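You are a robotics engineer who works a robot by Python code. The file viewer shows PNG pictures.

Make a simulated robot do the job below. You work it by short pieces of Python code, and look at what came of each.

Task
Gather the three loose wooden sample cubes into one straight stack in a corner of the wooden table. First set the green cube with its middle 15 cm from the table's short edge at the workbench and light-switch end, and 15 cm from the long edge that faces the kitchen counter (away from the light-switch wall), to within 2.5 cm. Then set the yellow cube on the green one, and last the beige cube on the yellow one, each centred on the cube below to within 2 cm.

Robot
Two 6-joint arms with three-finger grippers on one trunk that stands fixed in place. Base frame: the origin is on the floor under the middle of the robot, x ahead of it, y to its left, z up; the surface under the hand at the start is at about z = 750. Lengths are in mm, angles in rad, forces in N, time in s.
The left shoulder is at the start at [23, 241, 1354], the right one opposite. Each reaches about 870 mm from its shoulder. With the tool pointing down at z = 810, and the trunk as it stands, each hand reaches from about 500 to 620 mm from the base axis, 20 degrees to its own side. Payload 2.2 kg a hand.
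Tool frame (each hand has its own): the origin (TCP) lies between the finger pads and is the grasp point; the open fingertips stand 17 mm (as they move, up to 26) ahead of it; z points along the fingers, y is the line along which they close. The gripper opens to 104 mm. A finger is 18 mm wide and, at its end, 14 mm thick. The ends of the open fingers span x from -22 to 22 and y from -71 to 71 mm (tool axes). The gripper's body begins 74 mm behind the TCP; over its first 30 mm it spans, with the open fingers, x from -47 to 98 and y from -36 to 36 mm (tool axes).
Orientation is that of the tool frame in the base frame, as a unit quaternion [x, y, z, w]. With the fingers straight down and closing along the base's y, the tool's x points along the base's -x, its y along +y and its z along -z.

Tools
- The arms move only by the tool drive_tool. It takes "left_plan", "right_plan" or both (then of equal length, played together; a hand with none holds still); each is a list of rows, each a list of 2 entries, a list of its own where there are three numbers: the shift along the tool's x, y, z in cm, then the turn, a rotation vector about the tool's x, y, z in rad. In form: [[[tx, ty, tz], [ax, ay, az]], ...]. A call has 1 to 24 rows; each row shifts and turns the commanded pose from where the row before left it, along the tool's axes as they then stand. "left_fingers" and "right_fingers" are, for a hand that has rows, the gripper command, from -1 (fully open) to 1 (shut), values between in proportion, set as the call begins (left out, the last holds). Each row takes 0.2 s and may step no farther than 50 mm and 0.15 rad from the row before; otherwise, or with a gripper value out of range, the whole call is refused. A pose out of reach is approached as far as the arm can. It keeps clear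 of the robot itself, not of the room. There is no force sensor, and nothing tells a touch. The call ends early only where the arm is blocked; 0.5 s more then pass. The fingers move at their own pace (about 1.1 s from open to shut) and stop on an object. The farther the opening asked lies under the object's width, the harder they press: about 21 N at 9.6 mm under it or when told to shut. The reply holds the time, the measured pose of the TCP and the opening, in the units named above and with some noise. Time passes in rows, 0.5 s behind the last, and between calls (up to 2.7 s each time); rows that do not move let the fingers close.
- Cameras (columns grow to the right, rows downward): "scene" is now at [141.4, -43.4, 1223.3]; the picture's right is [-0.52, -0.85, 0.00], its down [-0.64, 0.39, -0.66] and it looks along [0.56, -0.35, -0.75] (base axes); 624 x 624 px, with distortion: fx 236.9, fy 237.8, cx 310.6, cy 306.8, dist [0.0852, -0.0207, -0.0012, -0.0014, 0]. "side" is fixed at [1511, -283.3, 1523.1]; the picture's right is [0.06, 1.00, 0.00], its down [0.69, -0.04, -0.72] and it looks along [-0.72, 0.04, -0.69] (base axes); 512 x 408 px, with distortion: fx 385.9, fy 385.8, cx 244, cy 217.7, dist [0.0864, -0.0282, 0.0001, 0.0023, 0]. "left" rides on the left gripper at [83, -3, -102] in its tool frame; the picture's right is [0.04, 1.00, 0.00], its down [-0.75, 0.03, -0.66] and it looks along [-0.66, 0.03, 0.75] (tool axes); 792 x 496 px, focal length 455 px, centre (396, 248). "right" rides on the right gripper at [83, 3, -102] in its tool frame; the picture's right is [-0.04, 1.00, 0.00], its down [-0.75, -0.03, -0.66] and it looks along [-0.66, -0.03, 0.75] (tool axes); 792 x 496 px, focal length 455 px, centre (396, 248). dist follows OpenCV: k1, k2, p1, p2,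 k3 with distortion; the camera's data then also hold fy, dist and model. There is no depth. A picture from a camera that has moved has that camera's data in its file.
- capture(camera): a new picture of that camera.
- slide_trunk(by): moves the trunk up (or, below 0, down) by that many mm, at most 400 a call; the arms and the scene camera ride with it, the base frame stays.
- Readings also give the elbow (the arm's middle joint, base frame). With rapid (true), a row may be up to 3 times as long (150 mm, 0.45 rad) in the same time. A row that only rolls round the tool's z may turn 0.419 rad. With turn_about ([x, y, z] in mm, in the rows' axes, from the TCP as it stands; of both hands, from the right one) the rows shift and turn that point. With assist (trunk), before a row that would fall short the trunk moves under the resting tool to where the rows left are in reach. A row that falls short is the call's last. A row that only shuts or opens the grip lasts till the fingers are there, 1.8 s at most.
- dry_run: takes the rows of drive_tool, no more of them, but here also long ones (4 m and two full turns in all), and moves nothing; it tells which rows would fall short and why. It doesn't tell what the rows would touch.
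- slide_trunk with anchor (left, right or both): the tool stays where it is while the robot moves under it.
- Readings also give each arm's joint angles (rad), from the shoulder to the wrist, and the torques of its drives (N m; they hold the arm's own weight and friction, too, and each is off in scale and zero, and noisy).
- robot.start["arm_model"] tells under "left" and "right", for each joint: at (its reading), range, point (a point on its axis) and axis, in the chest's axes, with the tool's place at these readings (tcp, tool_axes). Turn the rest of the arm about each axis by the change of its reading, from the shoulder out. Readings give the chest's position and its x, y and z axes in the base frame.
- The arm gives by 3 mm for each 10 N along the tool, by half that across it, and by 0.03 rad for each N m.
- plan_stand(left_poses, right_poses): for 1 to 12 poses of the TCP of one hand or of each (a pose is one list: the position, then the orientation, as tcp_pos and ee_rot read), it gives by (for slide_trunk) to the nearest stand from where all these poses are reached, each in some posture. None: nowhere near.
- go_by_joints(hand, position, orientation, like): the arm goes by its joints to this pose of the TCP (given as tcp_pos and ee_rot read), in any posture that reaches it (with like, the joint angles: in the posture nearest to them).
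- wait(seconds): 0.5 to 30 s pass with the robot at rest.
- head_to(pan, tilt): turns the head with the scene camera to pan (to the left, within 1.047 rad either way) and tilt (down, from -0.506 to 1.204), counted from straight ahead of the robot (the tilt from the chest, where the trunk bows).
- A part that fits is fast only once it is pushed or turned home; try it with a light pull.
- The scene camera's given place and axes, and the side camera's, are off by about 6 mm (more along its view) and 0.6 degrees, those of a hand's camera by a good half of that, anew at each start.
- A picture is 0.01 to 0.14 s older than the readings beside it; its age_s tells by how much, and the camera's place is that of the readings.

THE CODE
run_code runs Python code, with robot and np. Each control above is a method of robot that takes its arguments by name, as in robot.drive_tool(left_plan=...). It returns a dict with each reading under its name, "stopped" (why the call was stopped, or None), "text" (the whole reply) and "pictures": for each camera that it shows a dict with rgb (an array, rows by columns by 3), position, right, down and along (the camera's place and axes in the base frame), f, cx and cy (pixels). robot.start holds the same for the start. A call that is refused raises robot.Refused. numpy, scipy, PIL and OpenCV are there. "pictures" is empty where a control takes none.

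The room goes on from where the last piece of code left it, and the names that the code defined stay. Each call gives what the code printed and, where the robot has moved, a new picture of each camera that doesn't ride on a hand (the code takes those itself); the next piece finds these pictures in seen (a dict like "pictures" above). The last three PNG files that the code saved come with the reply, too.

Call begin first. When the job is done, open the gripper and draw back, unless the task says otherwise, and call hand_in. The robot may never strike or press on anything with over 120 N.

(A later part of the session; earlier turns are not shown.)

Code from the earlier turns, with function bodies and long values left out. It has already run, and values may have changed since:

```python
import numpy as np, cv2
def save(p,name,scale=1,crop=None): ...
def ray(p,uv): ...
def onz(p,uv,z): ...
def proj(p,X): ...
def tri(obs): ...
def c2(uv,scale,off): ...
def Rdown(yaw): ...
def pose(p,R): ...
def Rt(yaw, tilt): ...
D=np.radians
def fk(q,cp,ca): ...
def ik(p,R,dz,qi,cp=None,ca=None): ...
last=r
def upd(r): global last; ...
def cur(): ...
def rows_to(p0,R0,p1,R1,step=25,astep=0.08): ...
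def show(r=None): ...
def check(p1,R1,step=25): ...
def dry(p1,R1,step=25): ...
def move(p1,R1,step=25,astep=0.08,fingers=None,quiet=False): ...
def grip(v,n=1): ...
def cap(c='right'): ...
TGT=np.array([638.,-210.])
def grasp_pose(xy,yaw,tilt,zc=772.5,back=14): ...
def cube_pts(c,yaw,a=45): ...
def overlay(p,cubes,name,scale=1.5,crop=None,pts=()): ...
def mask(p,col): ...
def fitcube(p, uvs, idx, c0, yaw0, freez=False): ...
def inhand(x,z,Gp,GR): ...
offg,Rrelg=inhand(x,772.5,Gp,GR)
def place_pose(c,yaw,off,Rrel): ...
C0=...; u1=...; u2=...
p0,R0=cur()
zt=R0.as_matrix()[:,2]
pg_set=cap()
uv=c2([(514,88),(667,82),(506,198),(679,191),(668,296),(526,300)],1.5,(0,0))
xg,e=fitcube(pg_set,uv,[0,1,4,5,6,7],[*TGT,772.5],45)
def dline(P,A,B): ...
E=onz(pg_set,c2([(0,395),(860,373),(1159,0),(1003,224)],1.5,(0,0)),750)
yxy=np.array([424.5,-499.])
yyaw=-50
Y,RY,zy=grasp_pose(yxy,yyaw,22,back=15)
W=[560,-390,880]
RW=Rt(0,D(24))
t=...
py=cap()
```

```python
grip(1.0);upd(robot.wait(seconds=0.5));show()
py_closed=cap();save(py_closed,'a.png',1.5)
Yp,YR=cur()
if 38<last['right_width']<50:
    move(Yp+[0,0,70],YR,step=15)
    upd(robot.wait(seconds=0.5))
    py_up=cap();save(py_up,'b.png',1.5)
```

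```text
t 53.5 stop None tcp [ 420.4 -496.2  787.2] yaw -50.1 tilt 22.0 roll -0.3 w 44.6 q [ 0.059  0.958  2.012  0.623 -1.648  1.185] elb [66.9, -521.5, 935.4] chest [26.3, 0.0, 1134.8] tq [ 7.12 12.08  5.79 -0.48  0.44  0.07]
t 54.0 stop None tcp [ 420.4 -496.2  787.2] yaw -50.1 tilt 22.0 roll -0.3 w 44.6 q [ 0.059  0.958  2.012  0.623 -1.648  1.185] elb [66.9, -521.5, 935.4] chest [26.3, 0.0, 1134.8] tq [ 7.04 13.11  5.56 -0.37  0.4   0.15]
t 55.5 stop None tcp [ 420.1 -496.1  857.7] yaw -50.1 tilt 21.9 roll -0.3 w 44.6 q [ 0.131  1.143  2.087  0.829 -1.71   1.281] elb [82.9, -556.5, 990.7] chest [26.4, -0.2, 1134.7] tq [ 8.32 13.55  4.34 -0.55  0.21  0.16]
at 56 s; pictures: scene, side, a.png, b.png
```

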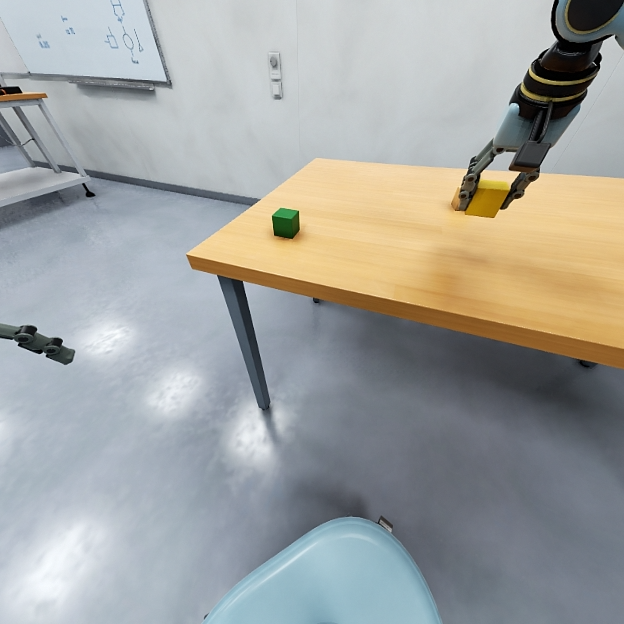

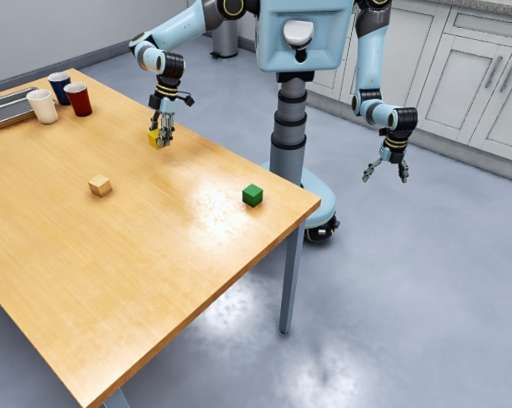

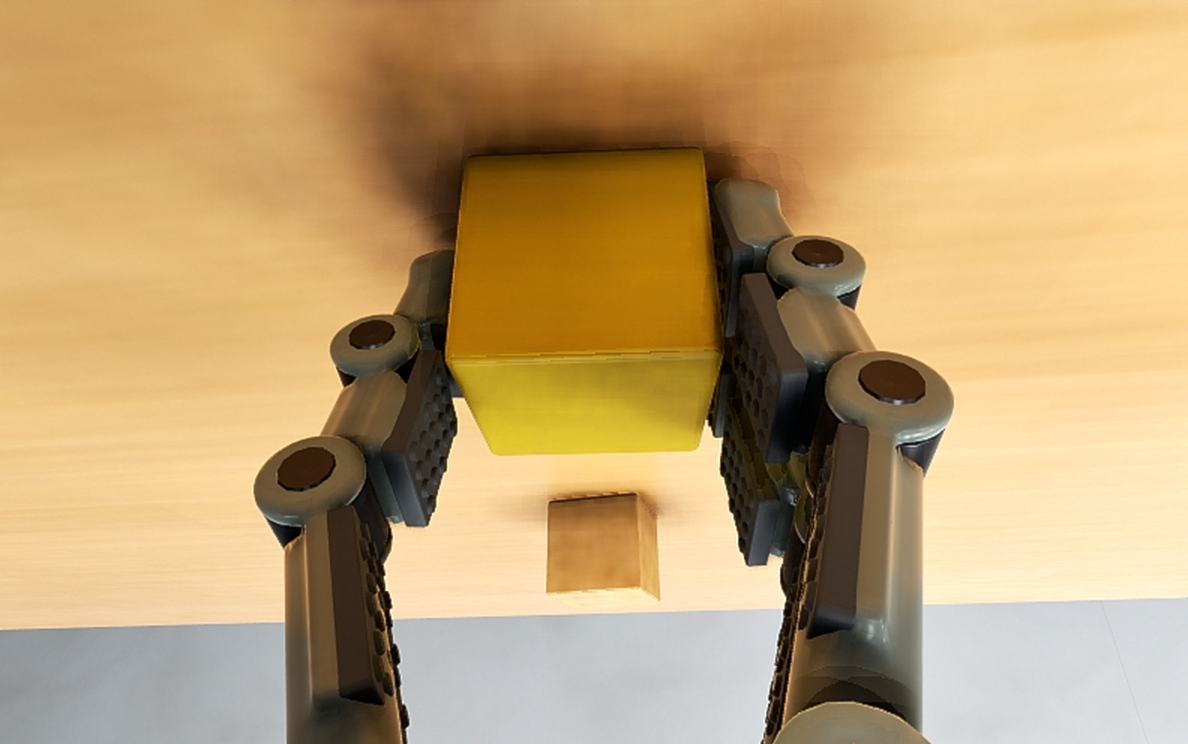

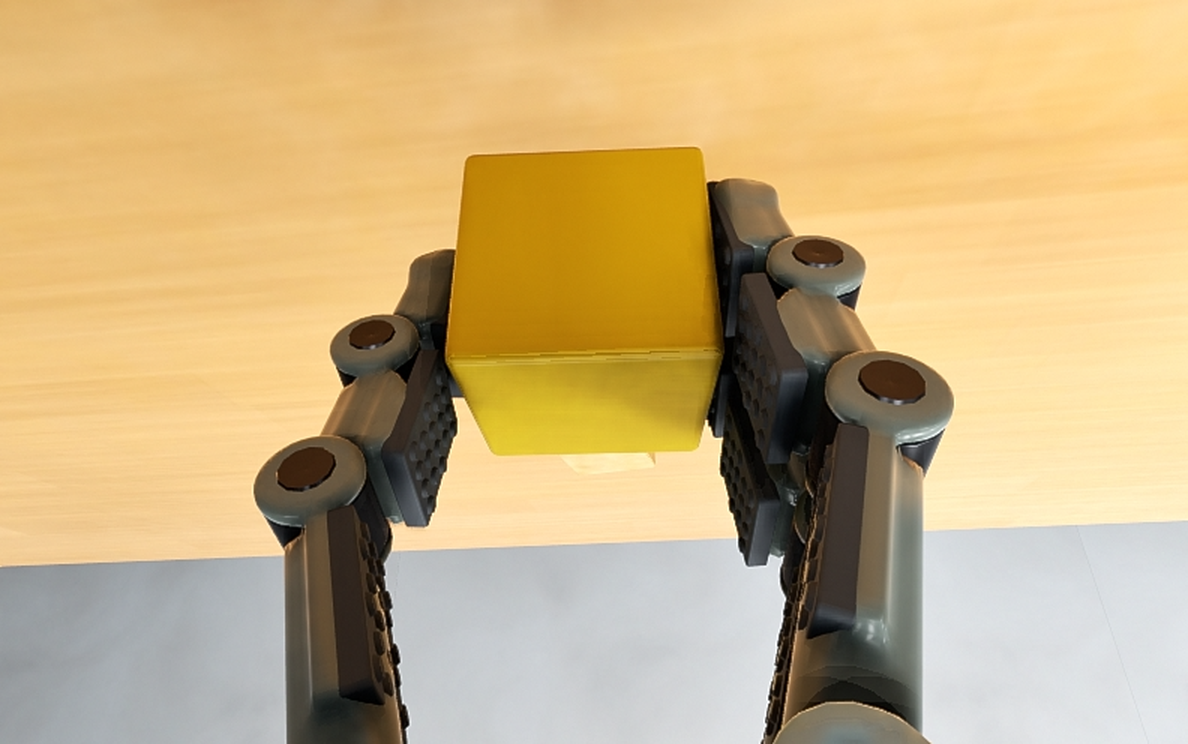

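```python
uv=c2([(465,156),(703,147),(445,358),(723,350),(698,450),(492,455)],1.5,(0,0))
x,e=fitcube(py_closed,uv,[0,1,4,5,6,7],[*yxy,772.5],yyaw);print(x,e,fitcube(py_closed,uv,[0,1,4,5,6,7],[*yxy,772.5],yyaw,True))
offy,Rrely=inhand(x,772.5,Yp,YR);print(offy)
# green centre from where the hand released it, and from the picture
print('green by release',np.array([634.8,-215.7,786.1])+Rt(D(45.7),D(18.1)).apply(offg), xg)
GC=np.array([638.8,-211.8])
PY,PYR=place_pose([*GC,817.5],45.3,offy,Rrely);print(PY)
W=[570,-390,876];RW=Rt(0,D(22))
check(W,RW);t=dry(W,RW)
if 'every row' in t:
    move(W,RW,step=22)
    P1=PY+[0,0,45]
    check(P1,PYR);t=dry(P1,PYR)
    if 'every row' in t:
        move(P1,PYR,step=20)
        upd(robot.wait(seconds=1.0));show()
        ph=cap();overlay(ph,[([*GC,772.5],45.3)],'a.png')
        save(cap('scene'),'b.png',5,(200,120,380,270))
```

```text
[ 424.379 -502.831  -49.807] 4.312336159320182 (array([ 422.264, -500.075,  -49.769,  775.16 ]), np.float64(1.5970014392527787))
[-1.566 -1.129 16.497]
green by release [ 639.433 -211.492  772.893] [ 638.086 -212.44    45.316]
[ 632.55  -216.354  832.2  ]
   0.0 [ 0.27  0.94  2.05  0.71 -1.81  1.  ] [ 110. -518.  939.]
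   0.0 [ 0.38  0.79  1.99  0.63 -1.86  0.75] [ 141. -486.  910.]
   0.0 [ 0.47  0.67  1.92  0.57 -1.88  0.51] [ 172. -455.  894.]
   0.0 [ 0.56  0.57  1.84  0.53 -1.89  0.29] [ 202. -427.  888.]
   0.0 [ 0.65  0.48  1.74  0.5  -1.88  0.08] [ 230. -401.  890.]
every row is in reach
t 58.7 stop None tcp [ 571.2 -390.9  875.2] yaw 0.2 tilt 21.9 roll 0.1 w 44.6 q [ 0.654  0.483  1.737  0.506 -1.888  0.079] elb [232.6, -400.0, 892.2] chest [26.4, -0.2, 1134.8] tq [14.52  7.16  7.91  0.28  0.84  0.2 ]
   0.0 [ 0.69  0.4   1.7   0.47 -1.9  -0.07] [ 247. -373.  887.]
   0.0 [ 0.73  0.31  1.67  0.44 -1.92 -0.22] [ 262. -346.  886.]
   0.0 [ 0.77  0.23  1.61  0.41 -1.93 -0.37] [ 277. -318.  890.]
   0.0 [ 0.81  0.15  1.54  0.38 -1.93 -0.52] [ 291. -292.  896.]
   0.0 [ 0.86  0.08  1.45  0.35 -1.93 -0.66] [ 305. -267.  907.]
every row is in reach
t 61.2 stop None tcp [ 632.9 -215.   877.9] yaw 44.9 tilt 22.0 roll -0.1 w 44.6 q [ 0.866  0.073  1.459  0.353 -1.932 -0.653] elb [305.1, -267.5, 907.8] chest [26.5, -0.2, 1134.7] tq [19.34 -0.39  8.83  0.57  0.74  0.14]
t 62.2 stop None tcp [ 633.4 -214.7  878.2] yaw 44.9 tilt 22.0 roll -0.1 w 44.6 q [ 0.867  0.073  1.457  0.353 -1.93  -0.651] elb [305.1, -267.5, 907.8] chest [26.6, 0.1, 1134.7] tq [18.88  0.66  8.86  0.56  0.65  0.18]
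at 62 s; pictures: scene, side, a.png, b.png
```

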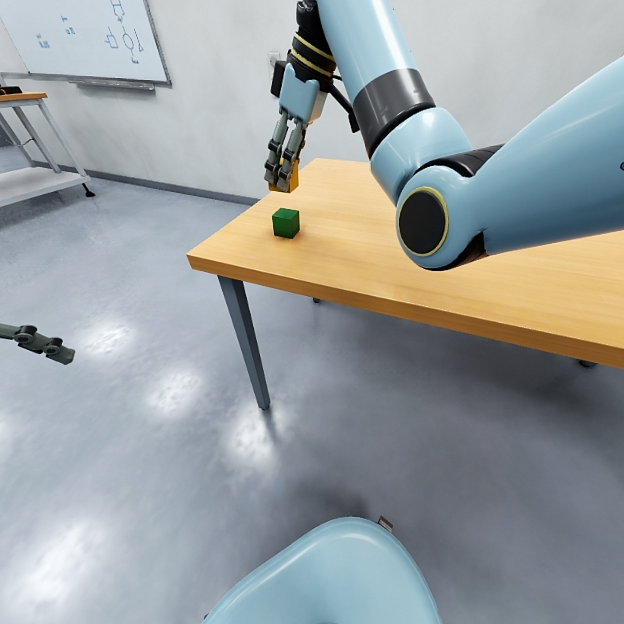

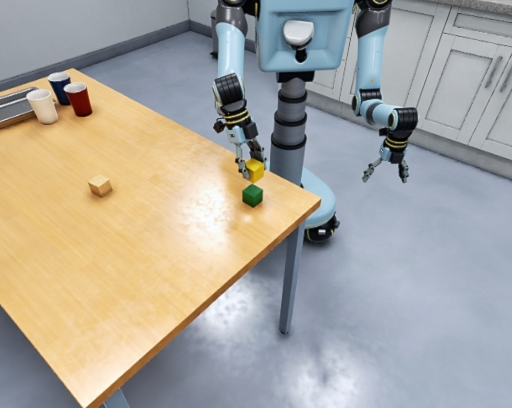

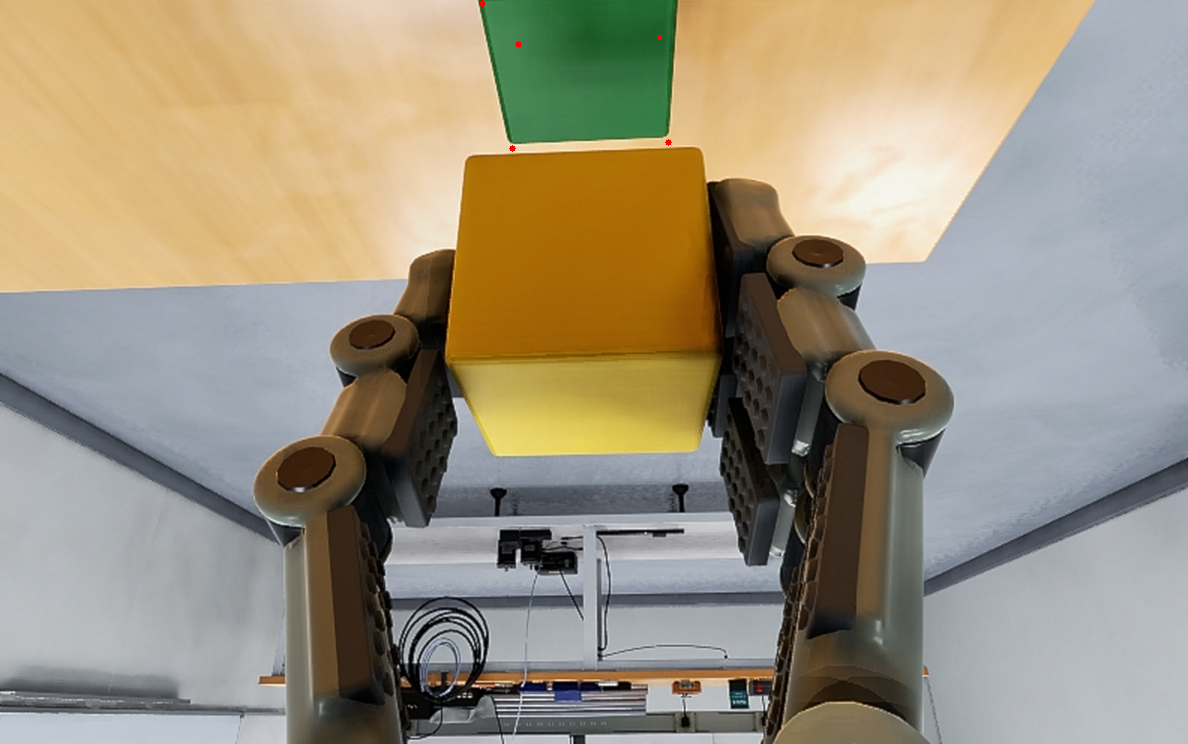

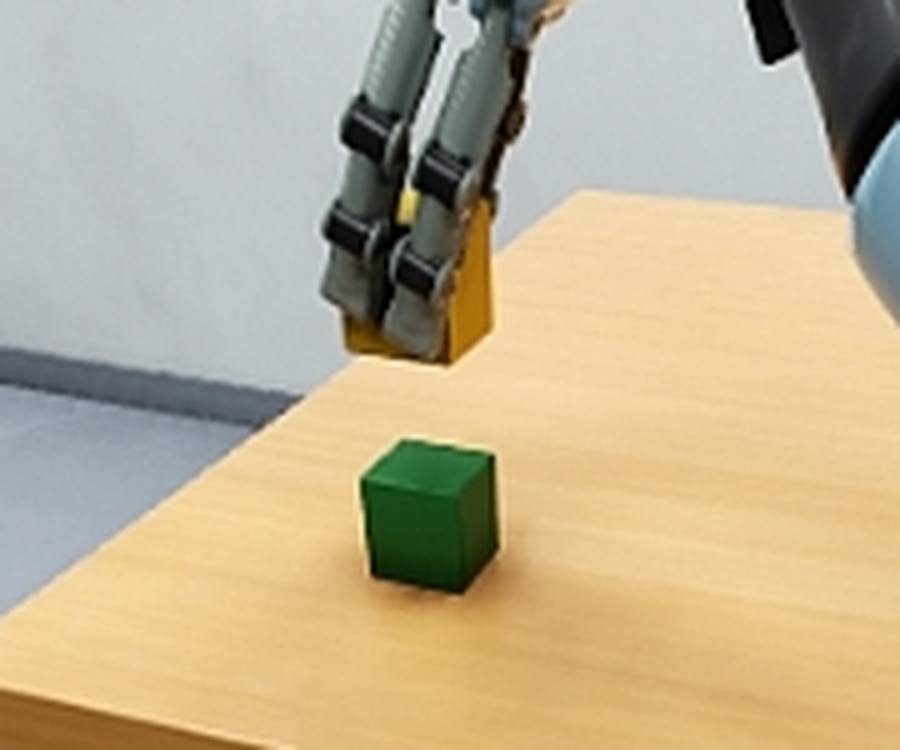

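```python
move(PY+[0,0,6],PYR,step=10)
upd(robot.wait(seconds=0.6));show()
ph=cap();overlay(ph,[([*GC,772.5],45.3)],'a.png')
save(cap('scene'),'b.png',8,(240,160,340,250))
save(cap('side'),'c.png',8,(210,140,300,220))
p0,R0=cur();print('yellow centre',p0+R0.apply(offy))
```

```text
t 63.6 stop None tcp [ 632.  -216.9  839.3] yaw 44.9 tilt 22.2 roll -0.7 w 44.6 q [ 0.798  0.075  1.443  0.344 -1.847 -0.681] elb [290.2, -265.5, 890.1] chest [26.5, 0.0, 1134.7] tq [18.85  0.91  8.92  0.55  0.61  0.04]
t 64.2 stop None tcp [ 632.  -217.   839.4] yaw 44.9 tilt 22.1 roll -0.6 w 44.6 q [ 0.799  0.075  1.443  0.342 -1.847 -0.681] elb [290.2, -265.5, 890.1] chest [26.6, 0.1, 1134.7] tq [18.78  0.75  8.52  0.55  0.62  0.14]
yellow centre [ 638.33  -212.518  824.712]
at 64 s; pictures: scene, side, a.png, b.png, c.png
```

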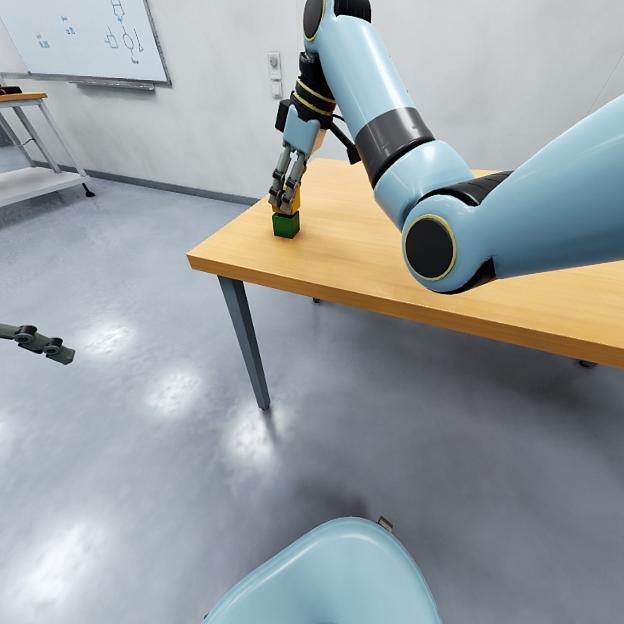

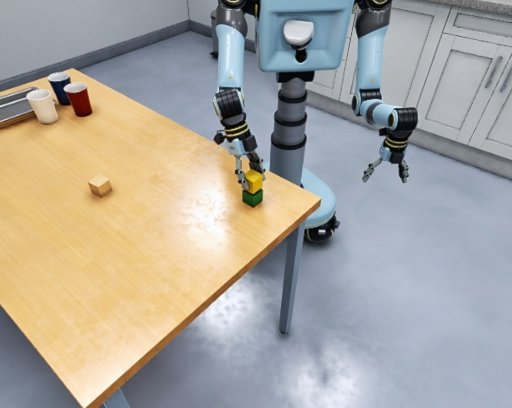

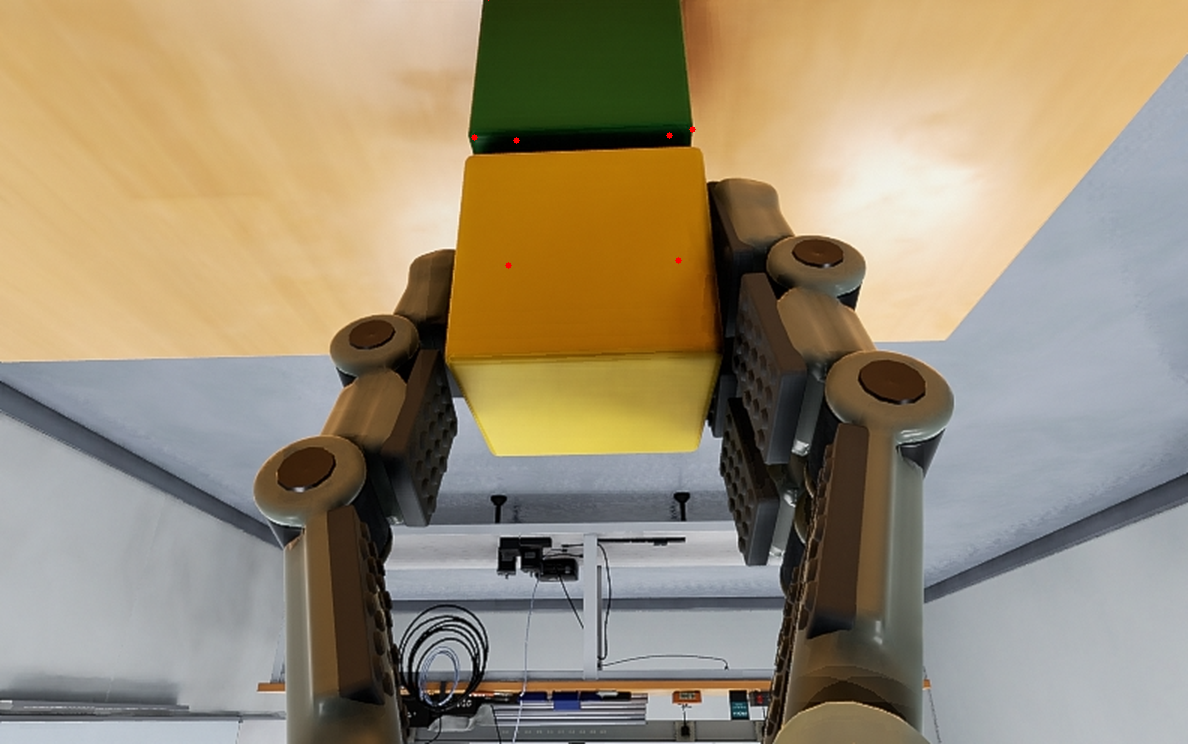

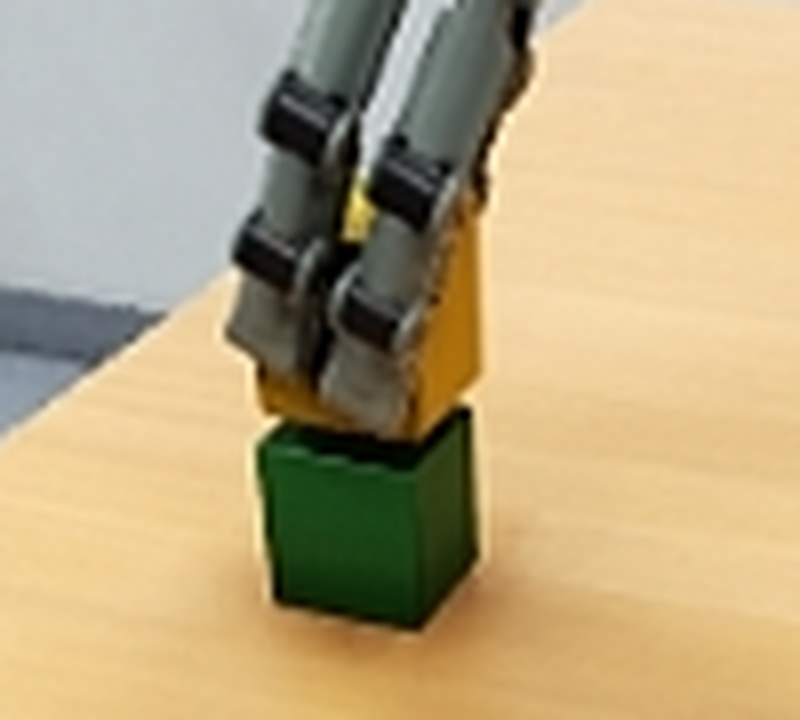

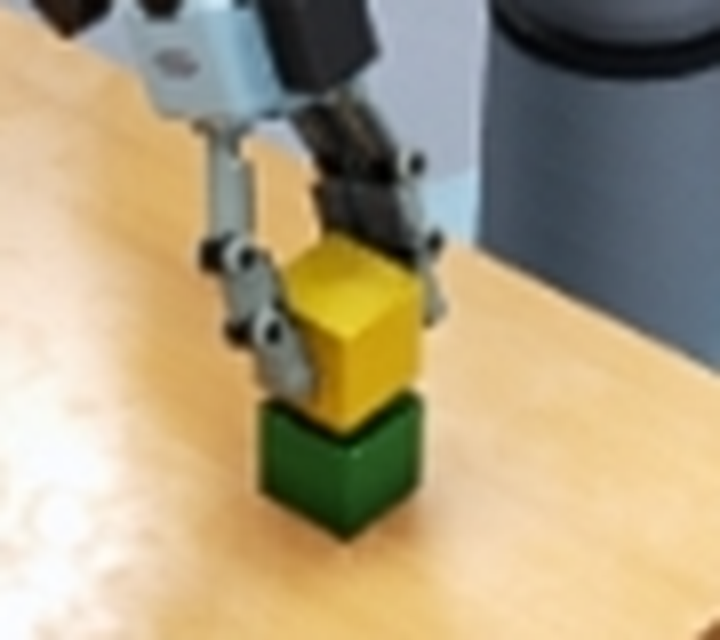

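```python
p0,R0=cur()
move(p0+[0,0,-7.0],R0,step=2.5)
upd(robot.wait(seconds=0.6));show()
ph=cap();overlay(ph,[],'a.png',2,(200,0,600,330))
save(cap('scene'),'b.png',8,(240,160,340,250))
p0,R0=cur();print('yellow centre',p0+R0.apply(offy))
```

```text
t 65.2 stop None tcp [ 631.2 -217.9  831.2] yaw 44.9 tilt 22.1 roll -0.6 w 44.6 q [ 0.791  0.077  1.433  0.344 -1.829 -0.686] elb [288.8, -269.7, 888.3] chest [26.5, 0.1, 1134.8] tq [16.89 -0.13  8.65  0.49  0.44  0.21]
t 65.9 stop None tcp [ 631.2 -217.8  831.2] yaw 44.9 tilt 22.1 roll -0.5 w 44.6 q [ 0.791  0.075  1.433  0.344 -1.831 -0.686] elb [288.8, -269.7, 888.3] chest [26.4, 0.1, 1134.8] tq [17.44  0.57  8.07  0.54  0.51  0.13]
yellow centre [ 637.518 -213.289  816.516]
at 66 s; pictures: scene, side, a.png, b.png
```

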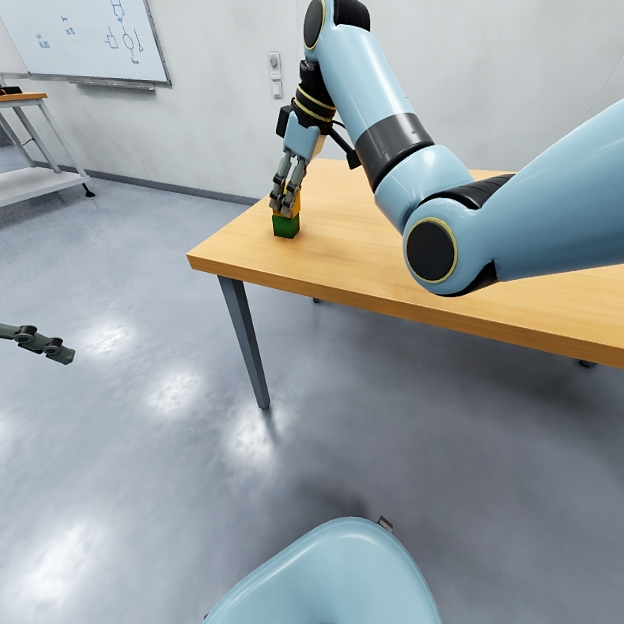

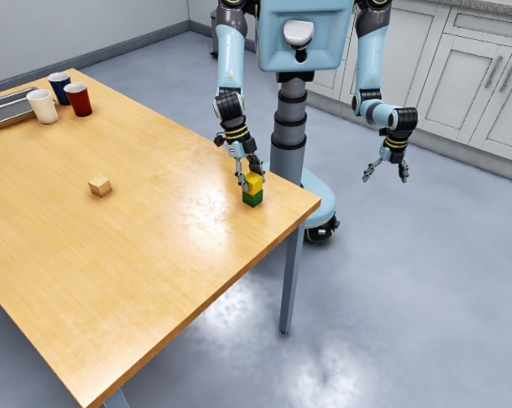

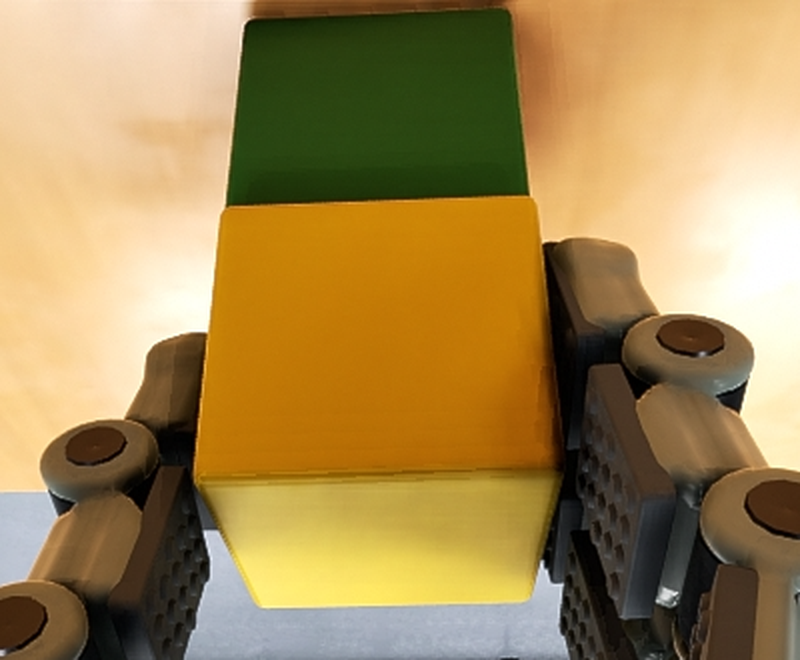

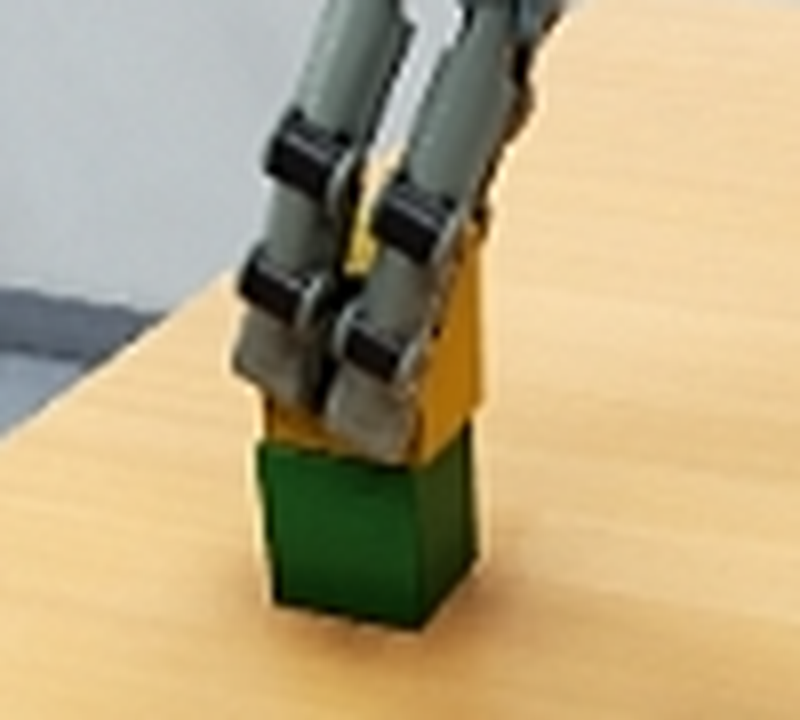

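```python
grip(-1.0)
p0,R0=cur();zt=R0.as_matrix()[:,2]
P1=p0-72*zt;R1=Rt(D(45),D(28))
check(P1,R1);t=dry(P1,R1)
if 'every row' in t:
    move(P1,R1,step=14)
    upd(robot.wait(seconds=1.0));show()
    py_set=cap();overlay(py_set,[([*GC,817.5],45.3)],'a.png')
    save(cap('scene'),'b.png',8,(240,160,340,250))
```

```text
t 66.9 stop None tcp [ 631.1 -218.1  830.1] yaw 44.7 tilt 22.0 roll -0.4 w 104.1 q [ 0.791  0.075  1.431  0.342 -1.831 -0.686] elb [288.8, -269.7, 888.3] chest [26.6, 0.1, 1134.7] tq [17.67  0.38  8.25  0.54  0.48  0.13]
   0.0 [ 0.79  0.1   1.47  0.38 -1.85 -0.67] [ 286. -274.  888.]
   0.0 [ 0.79  0.12  1.51  0.42 -1.87 -0.65] [ 286. -281.  889.]
   0.0 [ 0.79  0.14  1.54  0.46 -1.89 -0.63] [ 286. -288.  890.]
   0.0 [ 0.79  0.16  1.58  0.5  -1.91 -0.61] [ 286. -296.  892.]
   0.0 [ 0.8   0.18  1.61  0.55 -1.92 -0.59] [ 286. -304.  894.]
every row is in reach
t 68.6 stop None tcp [ 610.9 -236.5  898.1] yaw 45.1 tilt 28.3 roll -0.2 w 104.1 q [ 0.796  0.187  1.618  0.555 -1.922 -0.585] elb [283.2, -305.0, 895.6] chest [26.7, 0.1, 1134.7] tq [17.19  2.43  7.86  0.75  0.62  0.14]
t 69.6 stop None tcp [ 610.9 -236.4  898. ] yaw 45.1 tilt 28.3 roll -0.1 w 104.1 q [ 0.796  0.187  1.616  0.555 -1.922 -0.585] elb [286.7, -307.8, 890.3] chest [26.5, 0.1, 1134.7] tq [17.14  1.54  7.93  0.59  0.7   0.06]
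at 70 s; pictures: scene, side, a.png, b.png
```

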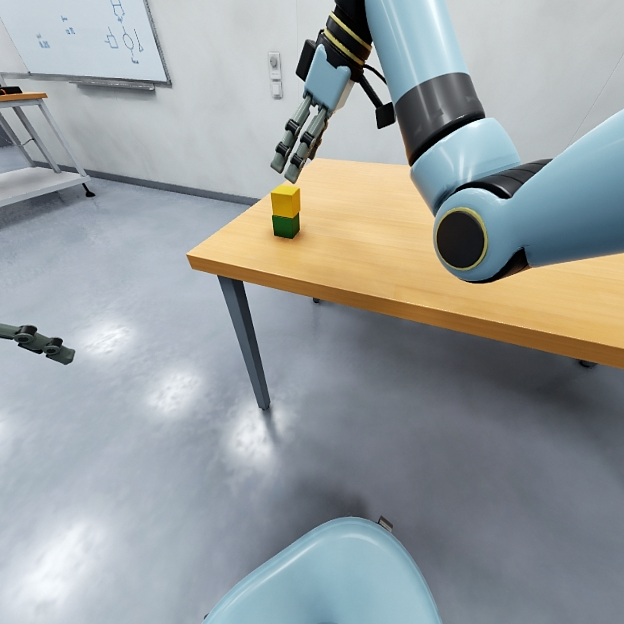

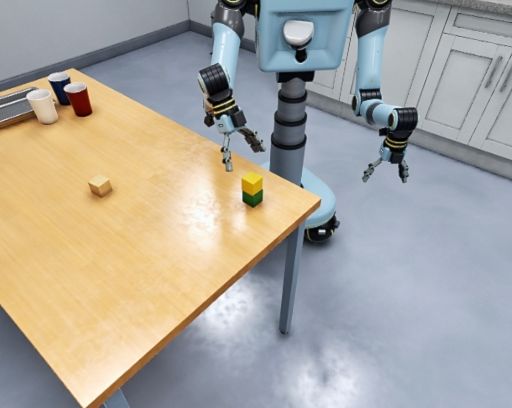

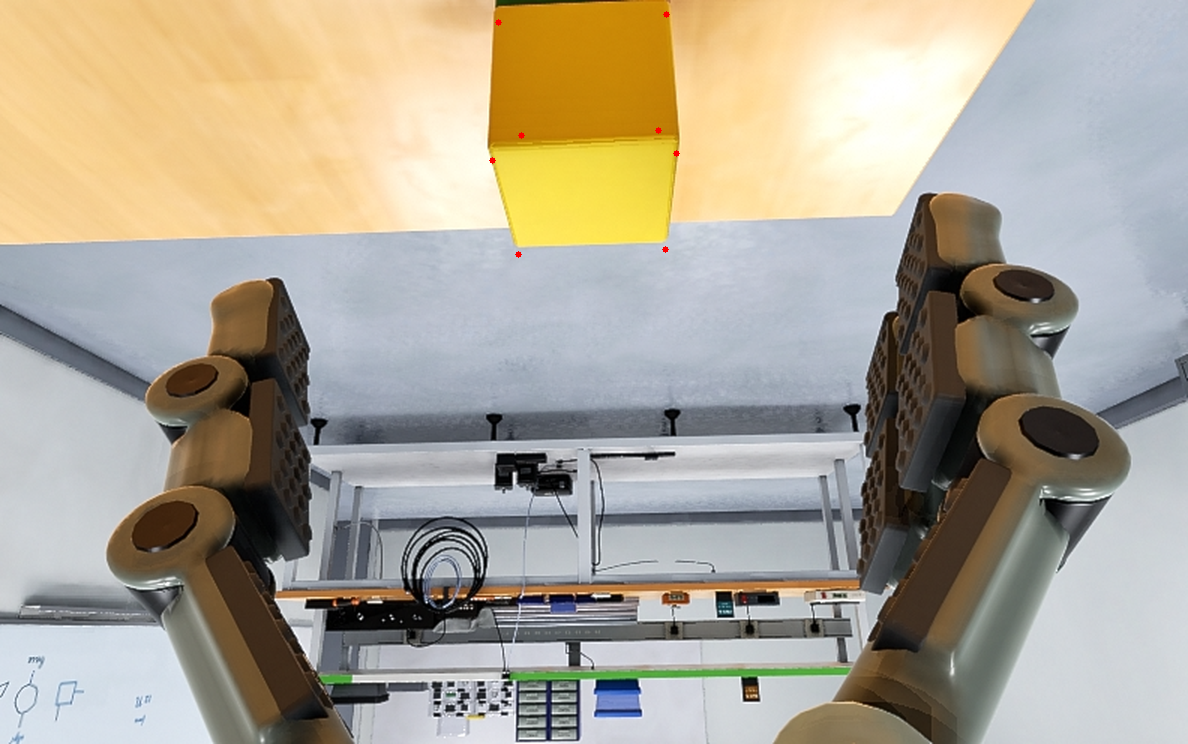

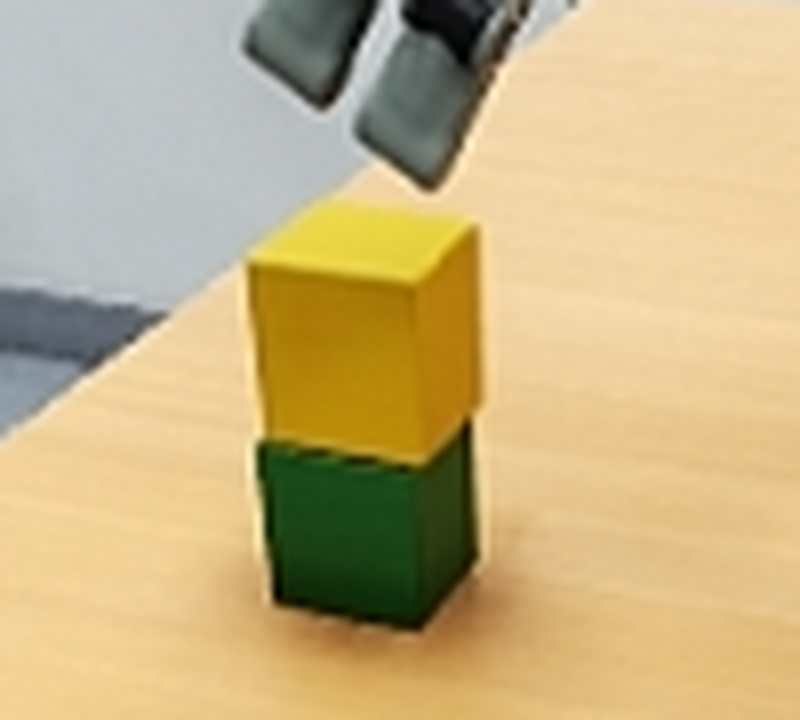

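```python
bxy=np.array([567.5,-677.]);byaw=-36
B,RB,zb=grasp_pose(bxy,byaw,24,back=15.5)
W=[560,-400,895];RW=Rt(D(5),D(26))
check(W,RW);t=dry(W,RW)
if 'every row' in t:
    move(W,RW,step=22)
    P1=B-75*zb
    check(P1,RB);t=dry(P1,RB)
    if 'every row' in t:
        move(P1,RB,step=22)
        upd(robot.wait(seconds=1.0));show()
        pb=cap();overlay(pb,[([*bxy,772.5],byaw)],'a.png')
```

```text
0.0 [ 0.75  0.26  1.68  0.58 -1.91 -0.45] [ 271. -330.  888.]
   0.0 [ 0.71  0.34  1.73  0.6  -1.89 -0.32] [ 257. -357.  886.]
   0.0 [ 0.68  0.43  1.77  0.62 -1.87 -0.19] [ 242. -383.  888.]
   0.0 [ 0.64  0.51  1.8   0.64 -1.84 -0.06] [ 226. -409.  892.]
   0.0 [ 0.61  0.6   1.81  0.66 -1.82  0.07] [ 210. -434.  900.]
every row is in reach
t 71.9 stop None tcp [ 560.7 -401.1  895.7] yaw 4.9 tilt 25.9 roll -0.2 w 104.1 q [ 0.611  0.593  1.812  0.651 -1.824  0.068] elb [212.2, -433.3, 901.8] chest [26.4, 0.1, 1134.7] tq [14.1   7.39  6.77  0.09  0.69  0.08]
   0.0 [ 0.58  0.71  1.75  0.7  -1.74  0.17] [ 192. -464.  915.]
   0.0 [ 0.55  0.8   1.68  0.72 -1.67  0.25] [ 177. -487.  931.]
   0.0 [ 0.54  0.87  1.58  0.73 -1.61  0.31] [ 169. -502.  945.]
   0.0 [ 0.56  0.9   1.45  0.71 -1.56  0.36] [ 167. -510.  956.]
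   0.0 [ 0.61  0.92  1.29  0.66 -1.51  0.38] [ 175. -513.  965.]
every row is in reach
t 74.8 stop None tcp [ 538.4 -654.6  853.6] yaw -35.7 tilt 23.8 roll 0.4 w 104.1 q [ 0.611  0.915  1.295  0.668 -1.511  0.375] elb [178.8, -510.4, 961.7] chest [26.3, -0.1, 1134.8] tq [13.11 15.27  6.57 -0.1   0.78  0.06]
t 75.8 stop None tcp [ 538.7 -655.1  853.8] yaw -36.0 tilt 24.0 roll 0.1 w 104.1 q [ 0.611  0.915  1.295  0.668 -1.511  0.374] elb [178.8, -510.4, 961.7] chest [26.5, -0.1, 1134.7] tq [12.15 13.77  6.79  0.01  0.73  0.16]
at 76 s; pictures: scene, side, a.png
```

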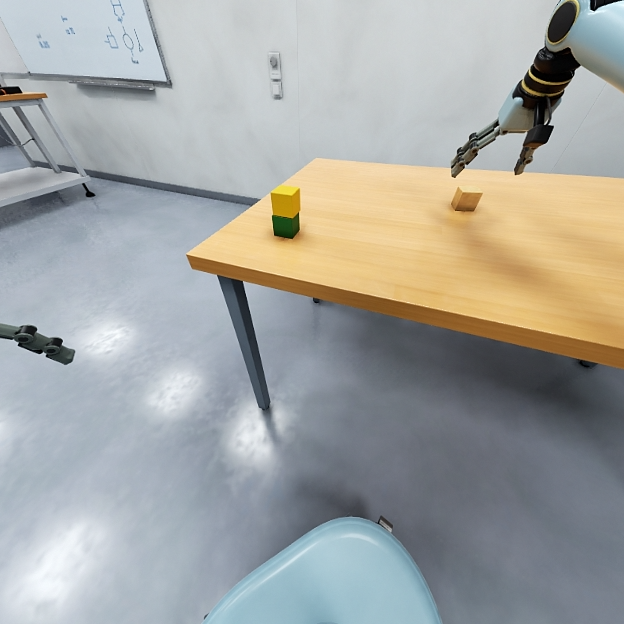

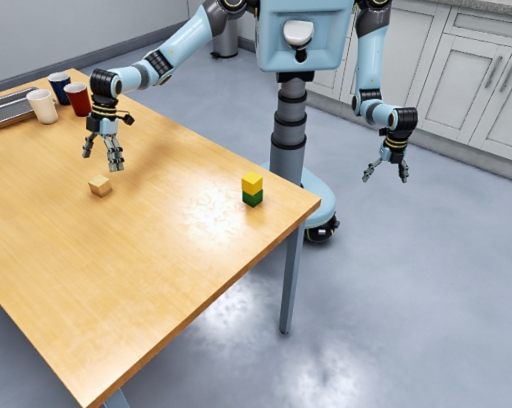

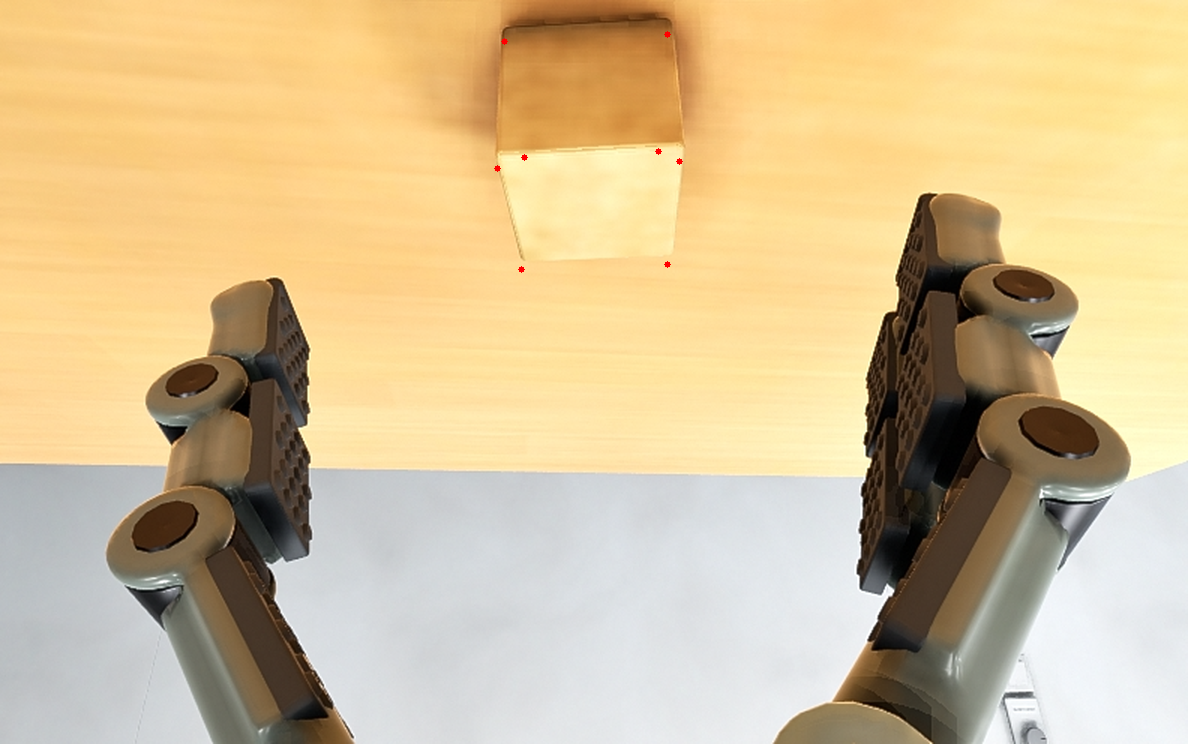

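```python
uv=c2([(502,27),(672,16),(496,154),(684,144),(672,254),(523,261)],1.5,(0,0))
x,e=fitcube(pb,uv,[0,1,4,5,6,7],[*bxy,772.5],byaw);print(x,e)
bxy=x[:2];byaw=x[2]
B,RB,zb=grasp_pose(bxy,byaw,24,back=16);print(B)
t=dry(B,RB)
if 'every row' in t:
    move(B,RB,step=12)
    upd(robot.wait(seconds=0.6));show()
    pb=cap();overlay(pb,[([*bxy,772.5],byaw)],'a.png')
    save(cap('scene'),'b.png',5,(400,100,600,250))
```

```text
[ 563.943 -673.253  -35.138] 1.1262618650029026
[ 558.621 -669.508  787.117]
every row is in reach
t 77.4 stop None tcp [ 558.8 -668.6  787.6] yaw -35.1 tilt 24.0 roll -0.0 w 104.1 q [ 0.668  0.801  1.061  0.559 -1.351  0.251] elb [200.0, -485.6, 946.5] chest [26.6, -0.1, 1134.7] tq [13.52 13.75  8.08 -0.01  0.71  0.16]
t 78.0 stop None tcp [ 558.5 -668.7  787.9] yaw -35.3 tilt 24.1 roll -0.2 w 104.1 q [ 0.667  0.803  1.063  0.559 -1.351  0.253] elb [201.0, -486.4, 946.6] chest [26.5, -0.1, 1134.7] tq [12.97 13.95  7.89  0.1   0.75  0.19]
at 78 s; pictures: scene, side, a.png, b.png
```

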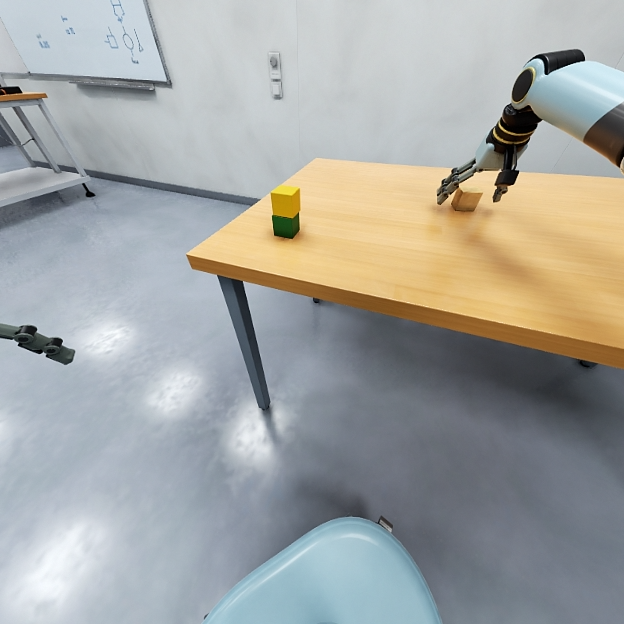

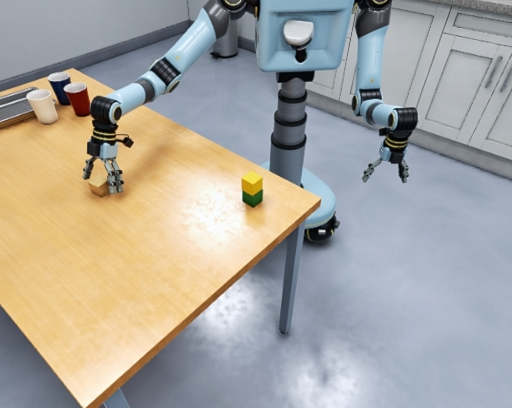

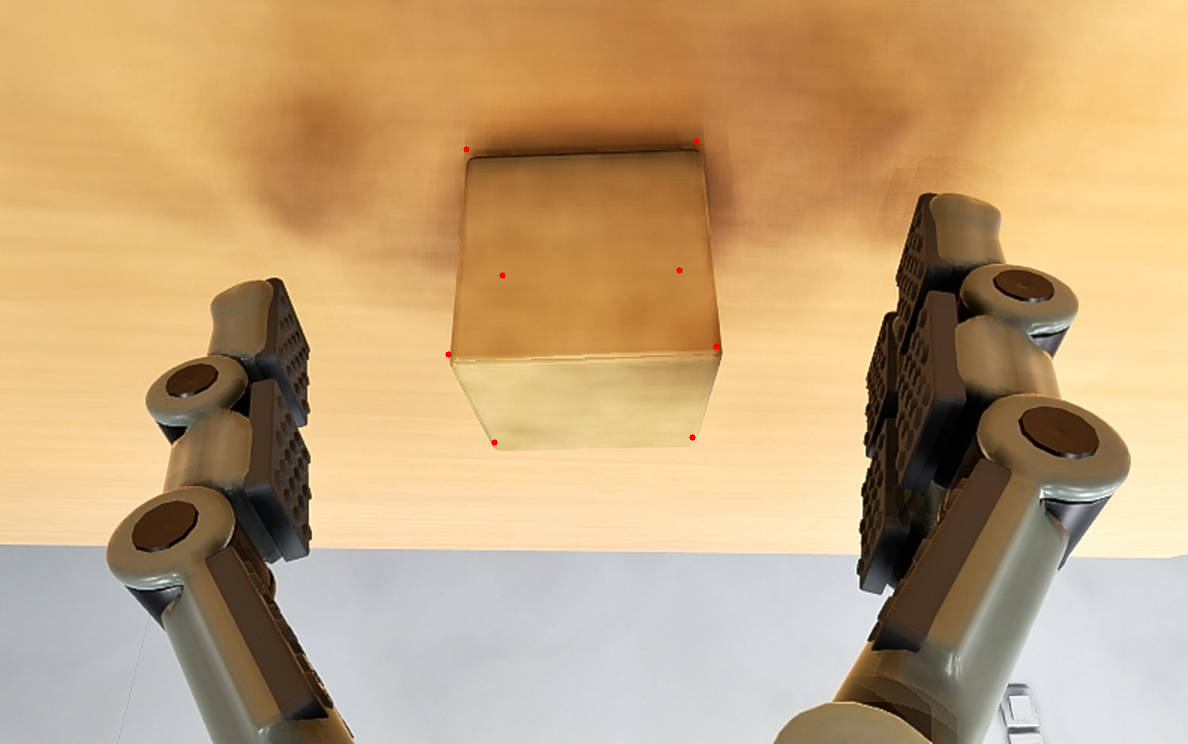

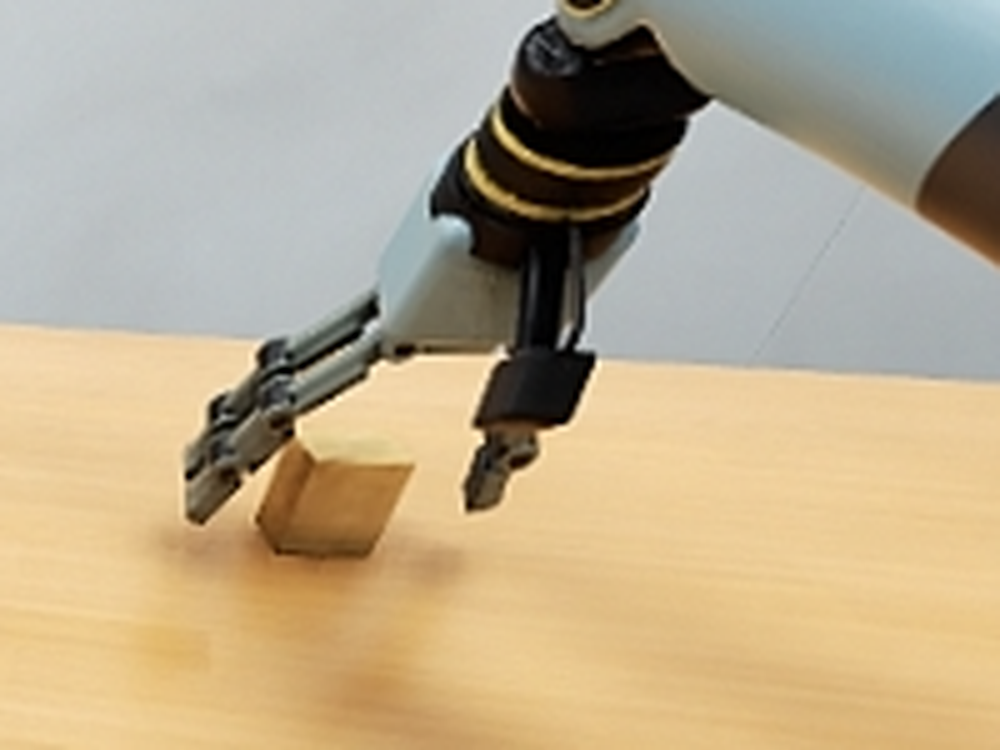

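```python
grip(1.0);upd(robot.wait(seconds=0.5));show()
pb_closed=cap();save(pb_closed,'a.png',1.5)
Bp,BR=cur()
if 38<last['right_width']<50:
    move(Bp+[0,0,90],BR,step=15)
    upd(robot.wait(seconds=0.5))
    pb_up=cap();save(pb_up,'b.png',1.5)
```

```text
t 79.5 stop None tcp [ 557.3 -667.1  787.7] yaw -35.3 tilt 23.8 roll -0.3 w 44.6 q [ 0.667  0.803  1.065  0.559 -1.354  0.253] elb [201.0, -486.4, 946.6] chest [26.6, -0.2, 1134.7] tq [14.27 14.56  7.73  0.04  0.79  0.1 ]
t 80.0 stop None tcp [ 557.5 -667.3  787.5] yaw -35.3 tilt 24.0 roll -0.3 w 44.6 q [ 0.667  0.801  1.061  0.559 -1.353  0.251] elb [201.3, -486.8, 943.7] chest [26.5, -0.1, 1134.8] tq [13.79 13.12  7.7   0.01  0.79  0.11]
t 81.7 stop None tcp [ 558.9 -669.   876.9] yaw -35.3 tilt 23.8 roll -0.3 w 44.6 q [ 0.771  0.862  1.162  0.578 -1.55   0.264] elb [207.5, -500.0, 976.6] chest [26.6, -0.2, 1134.7] tq [14.22 13.25  7.59 -0.07  0.9   0.08]
at 82 s; pictures: scene, side, a.png, b.png
```

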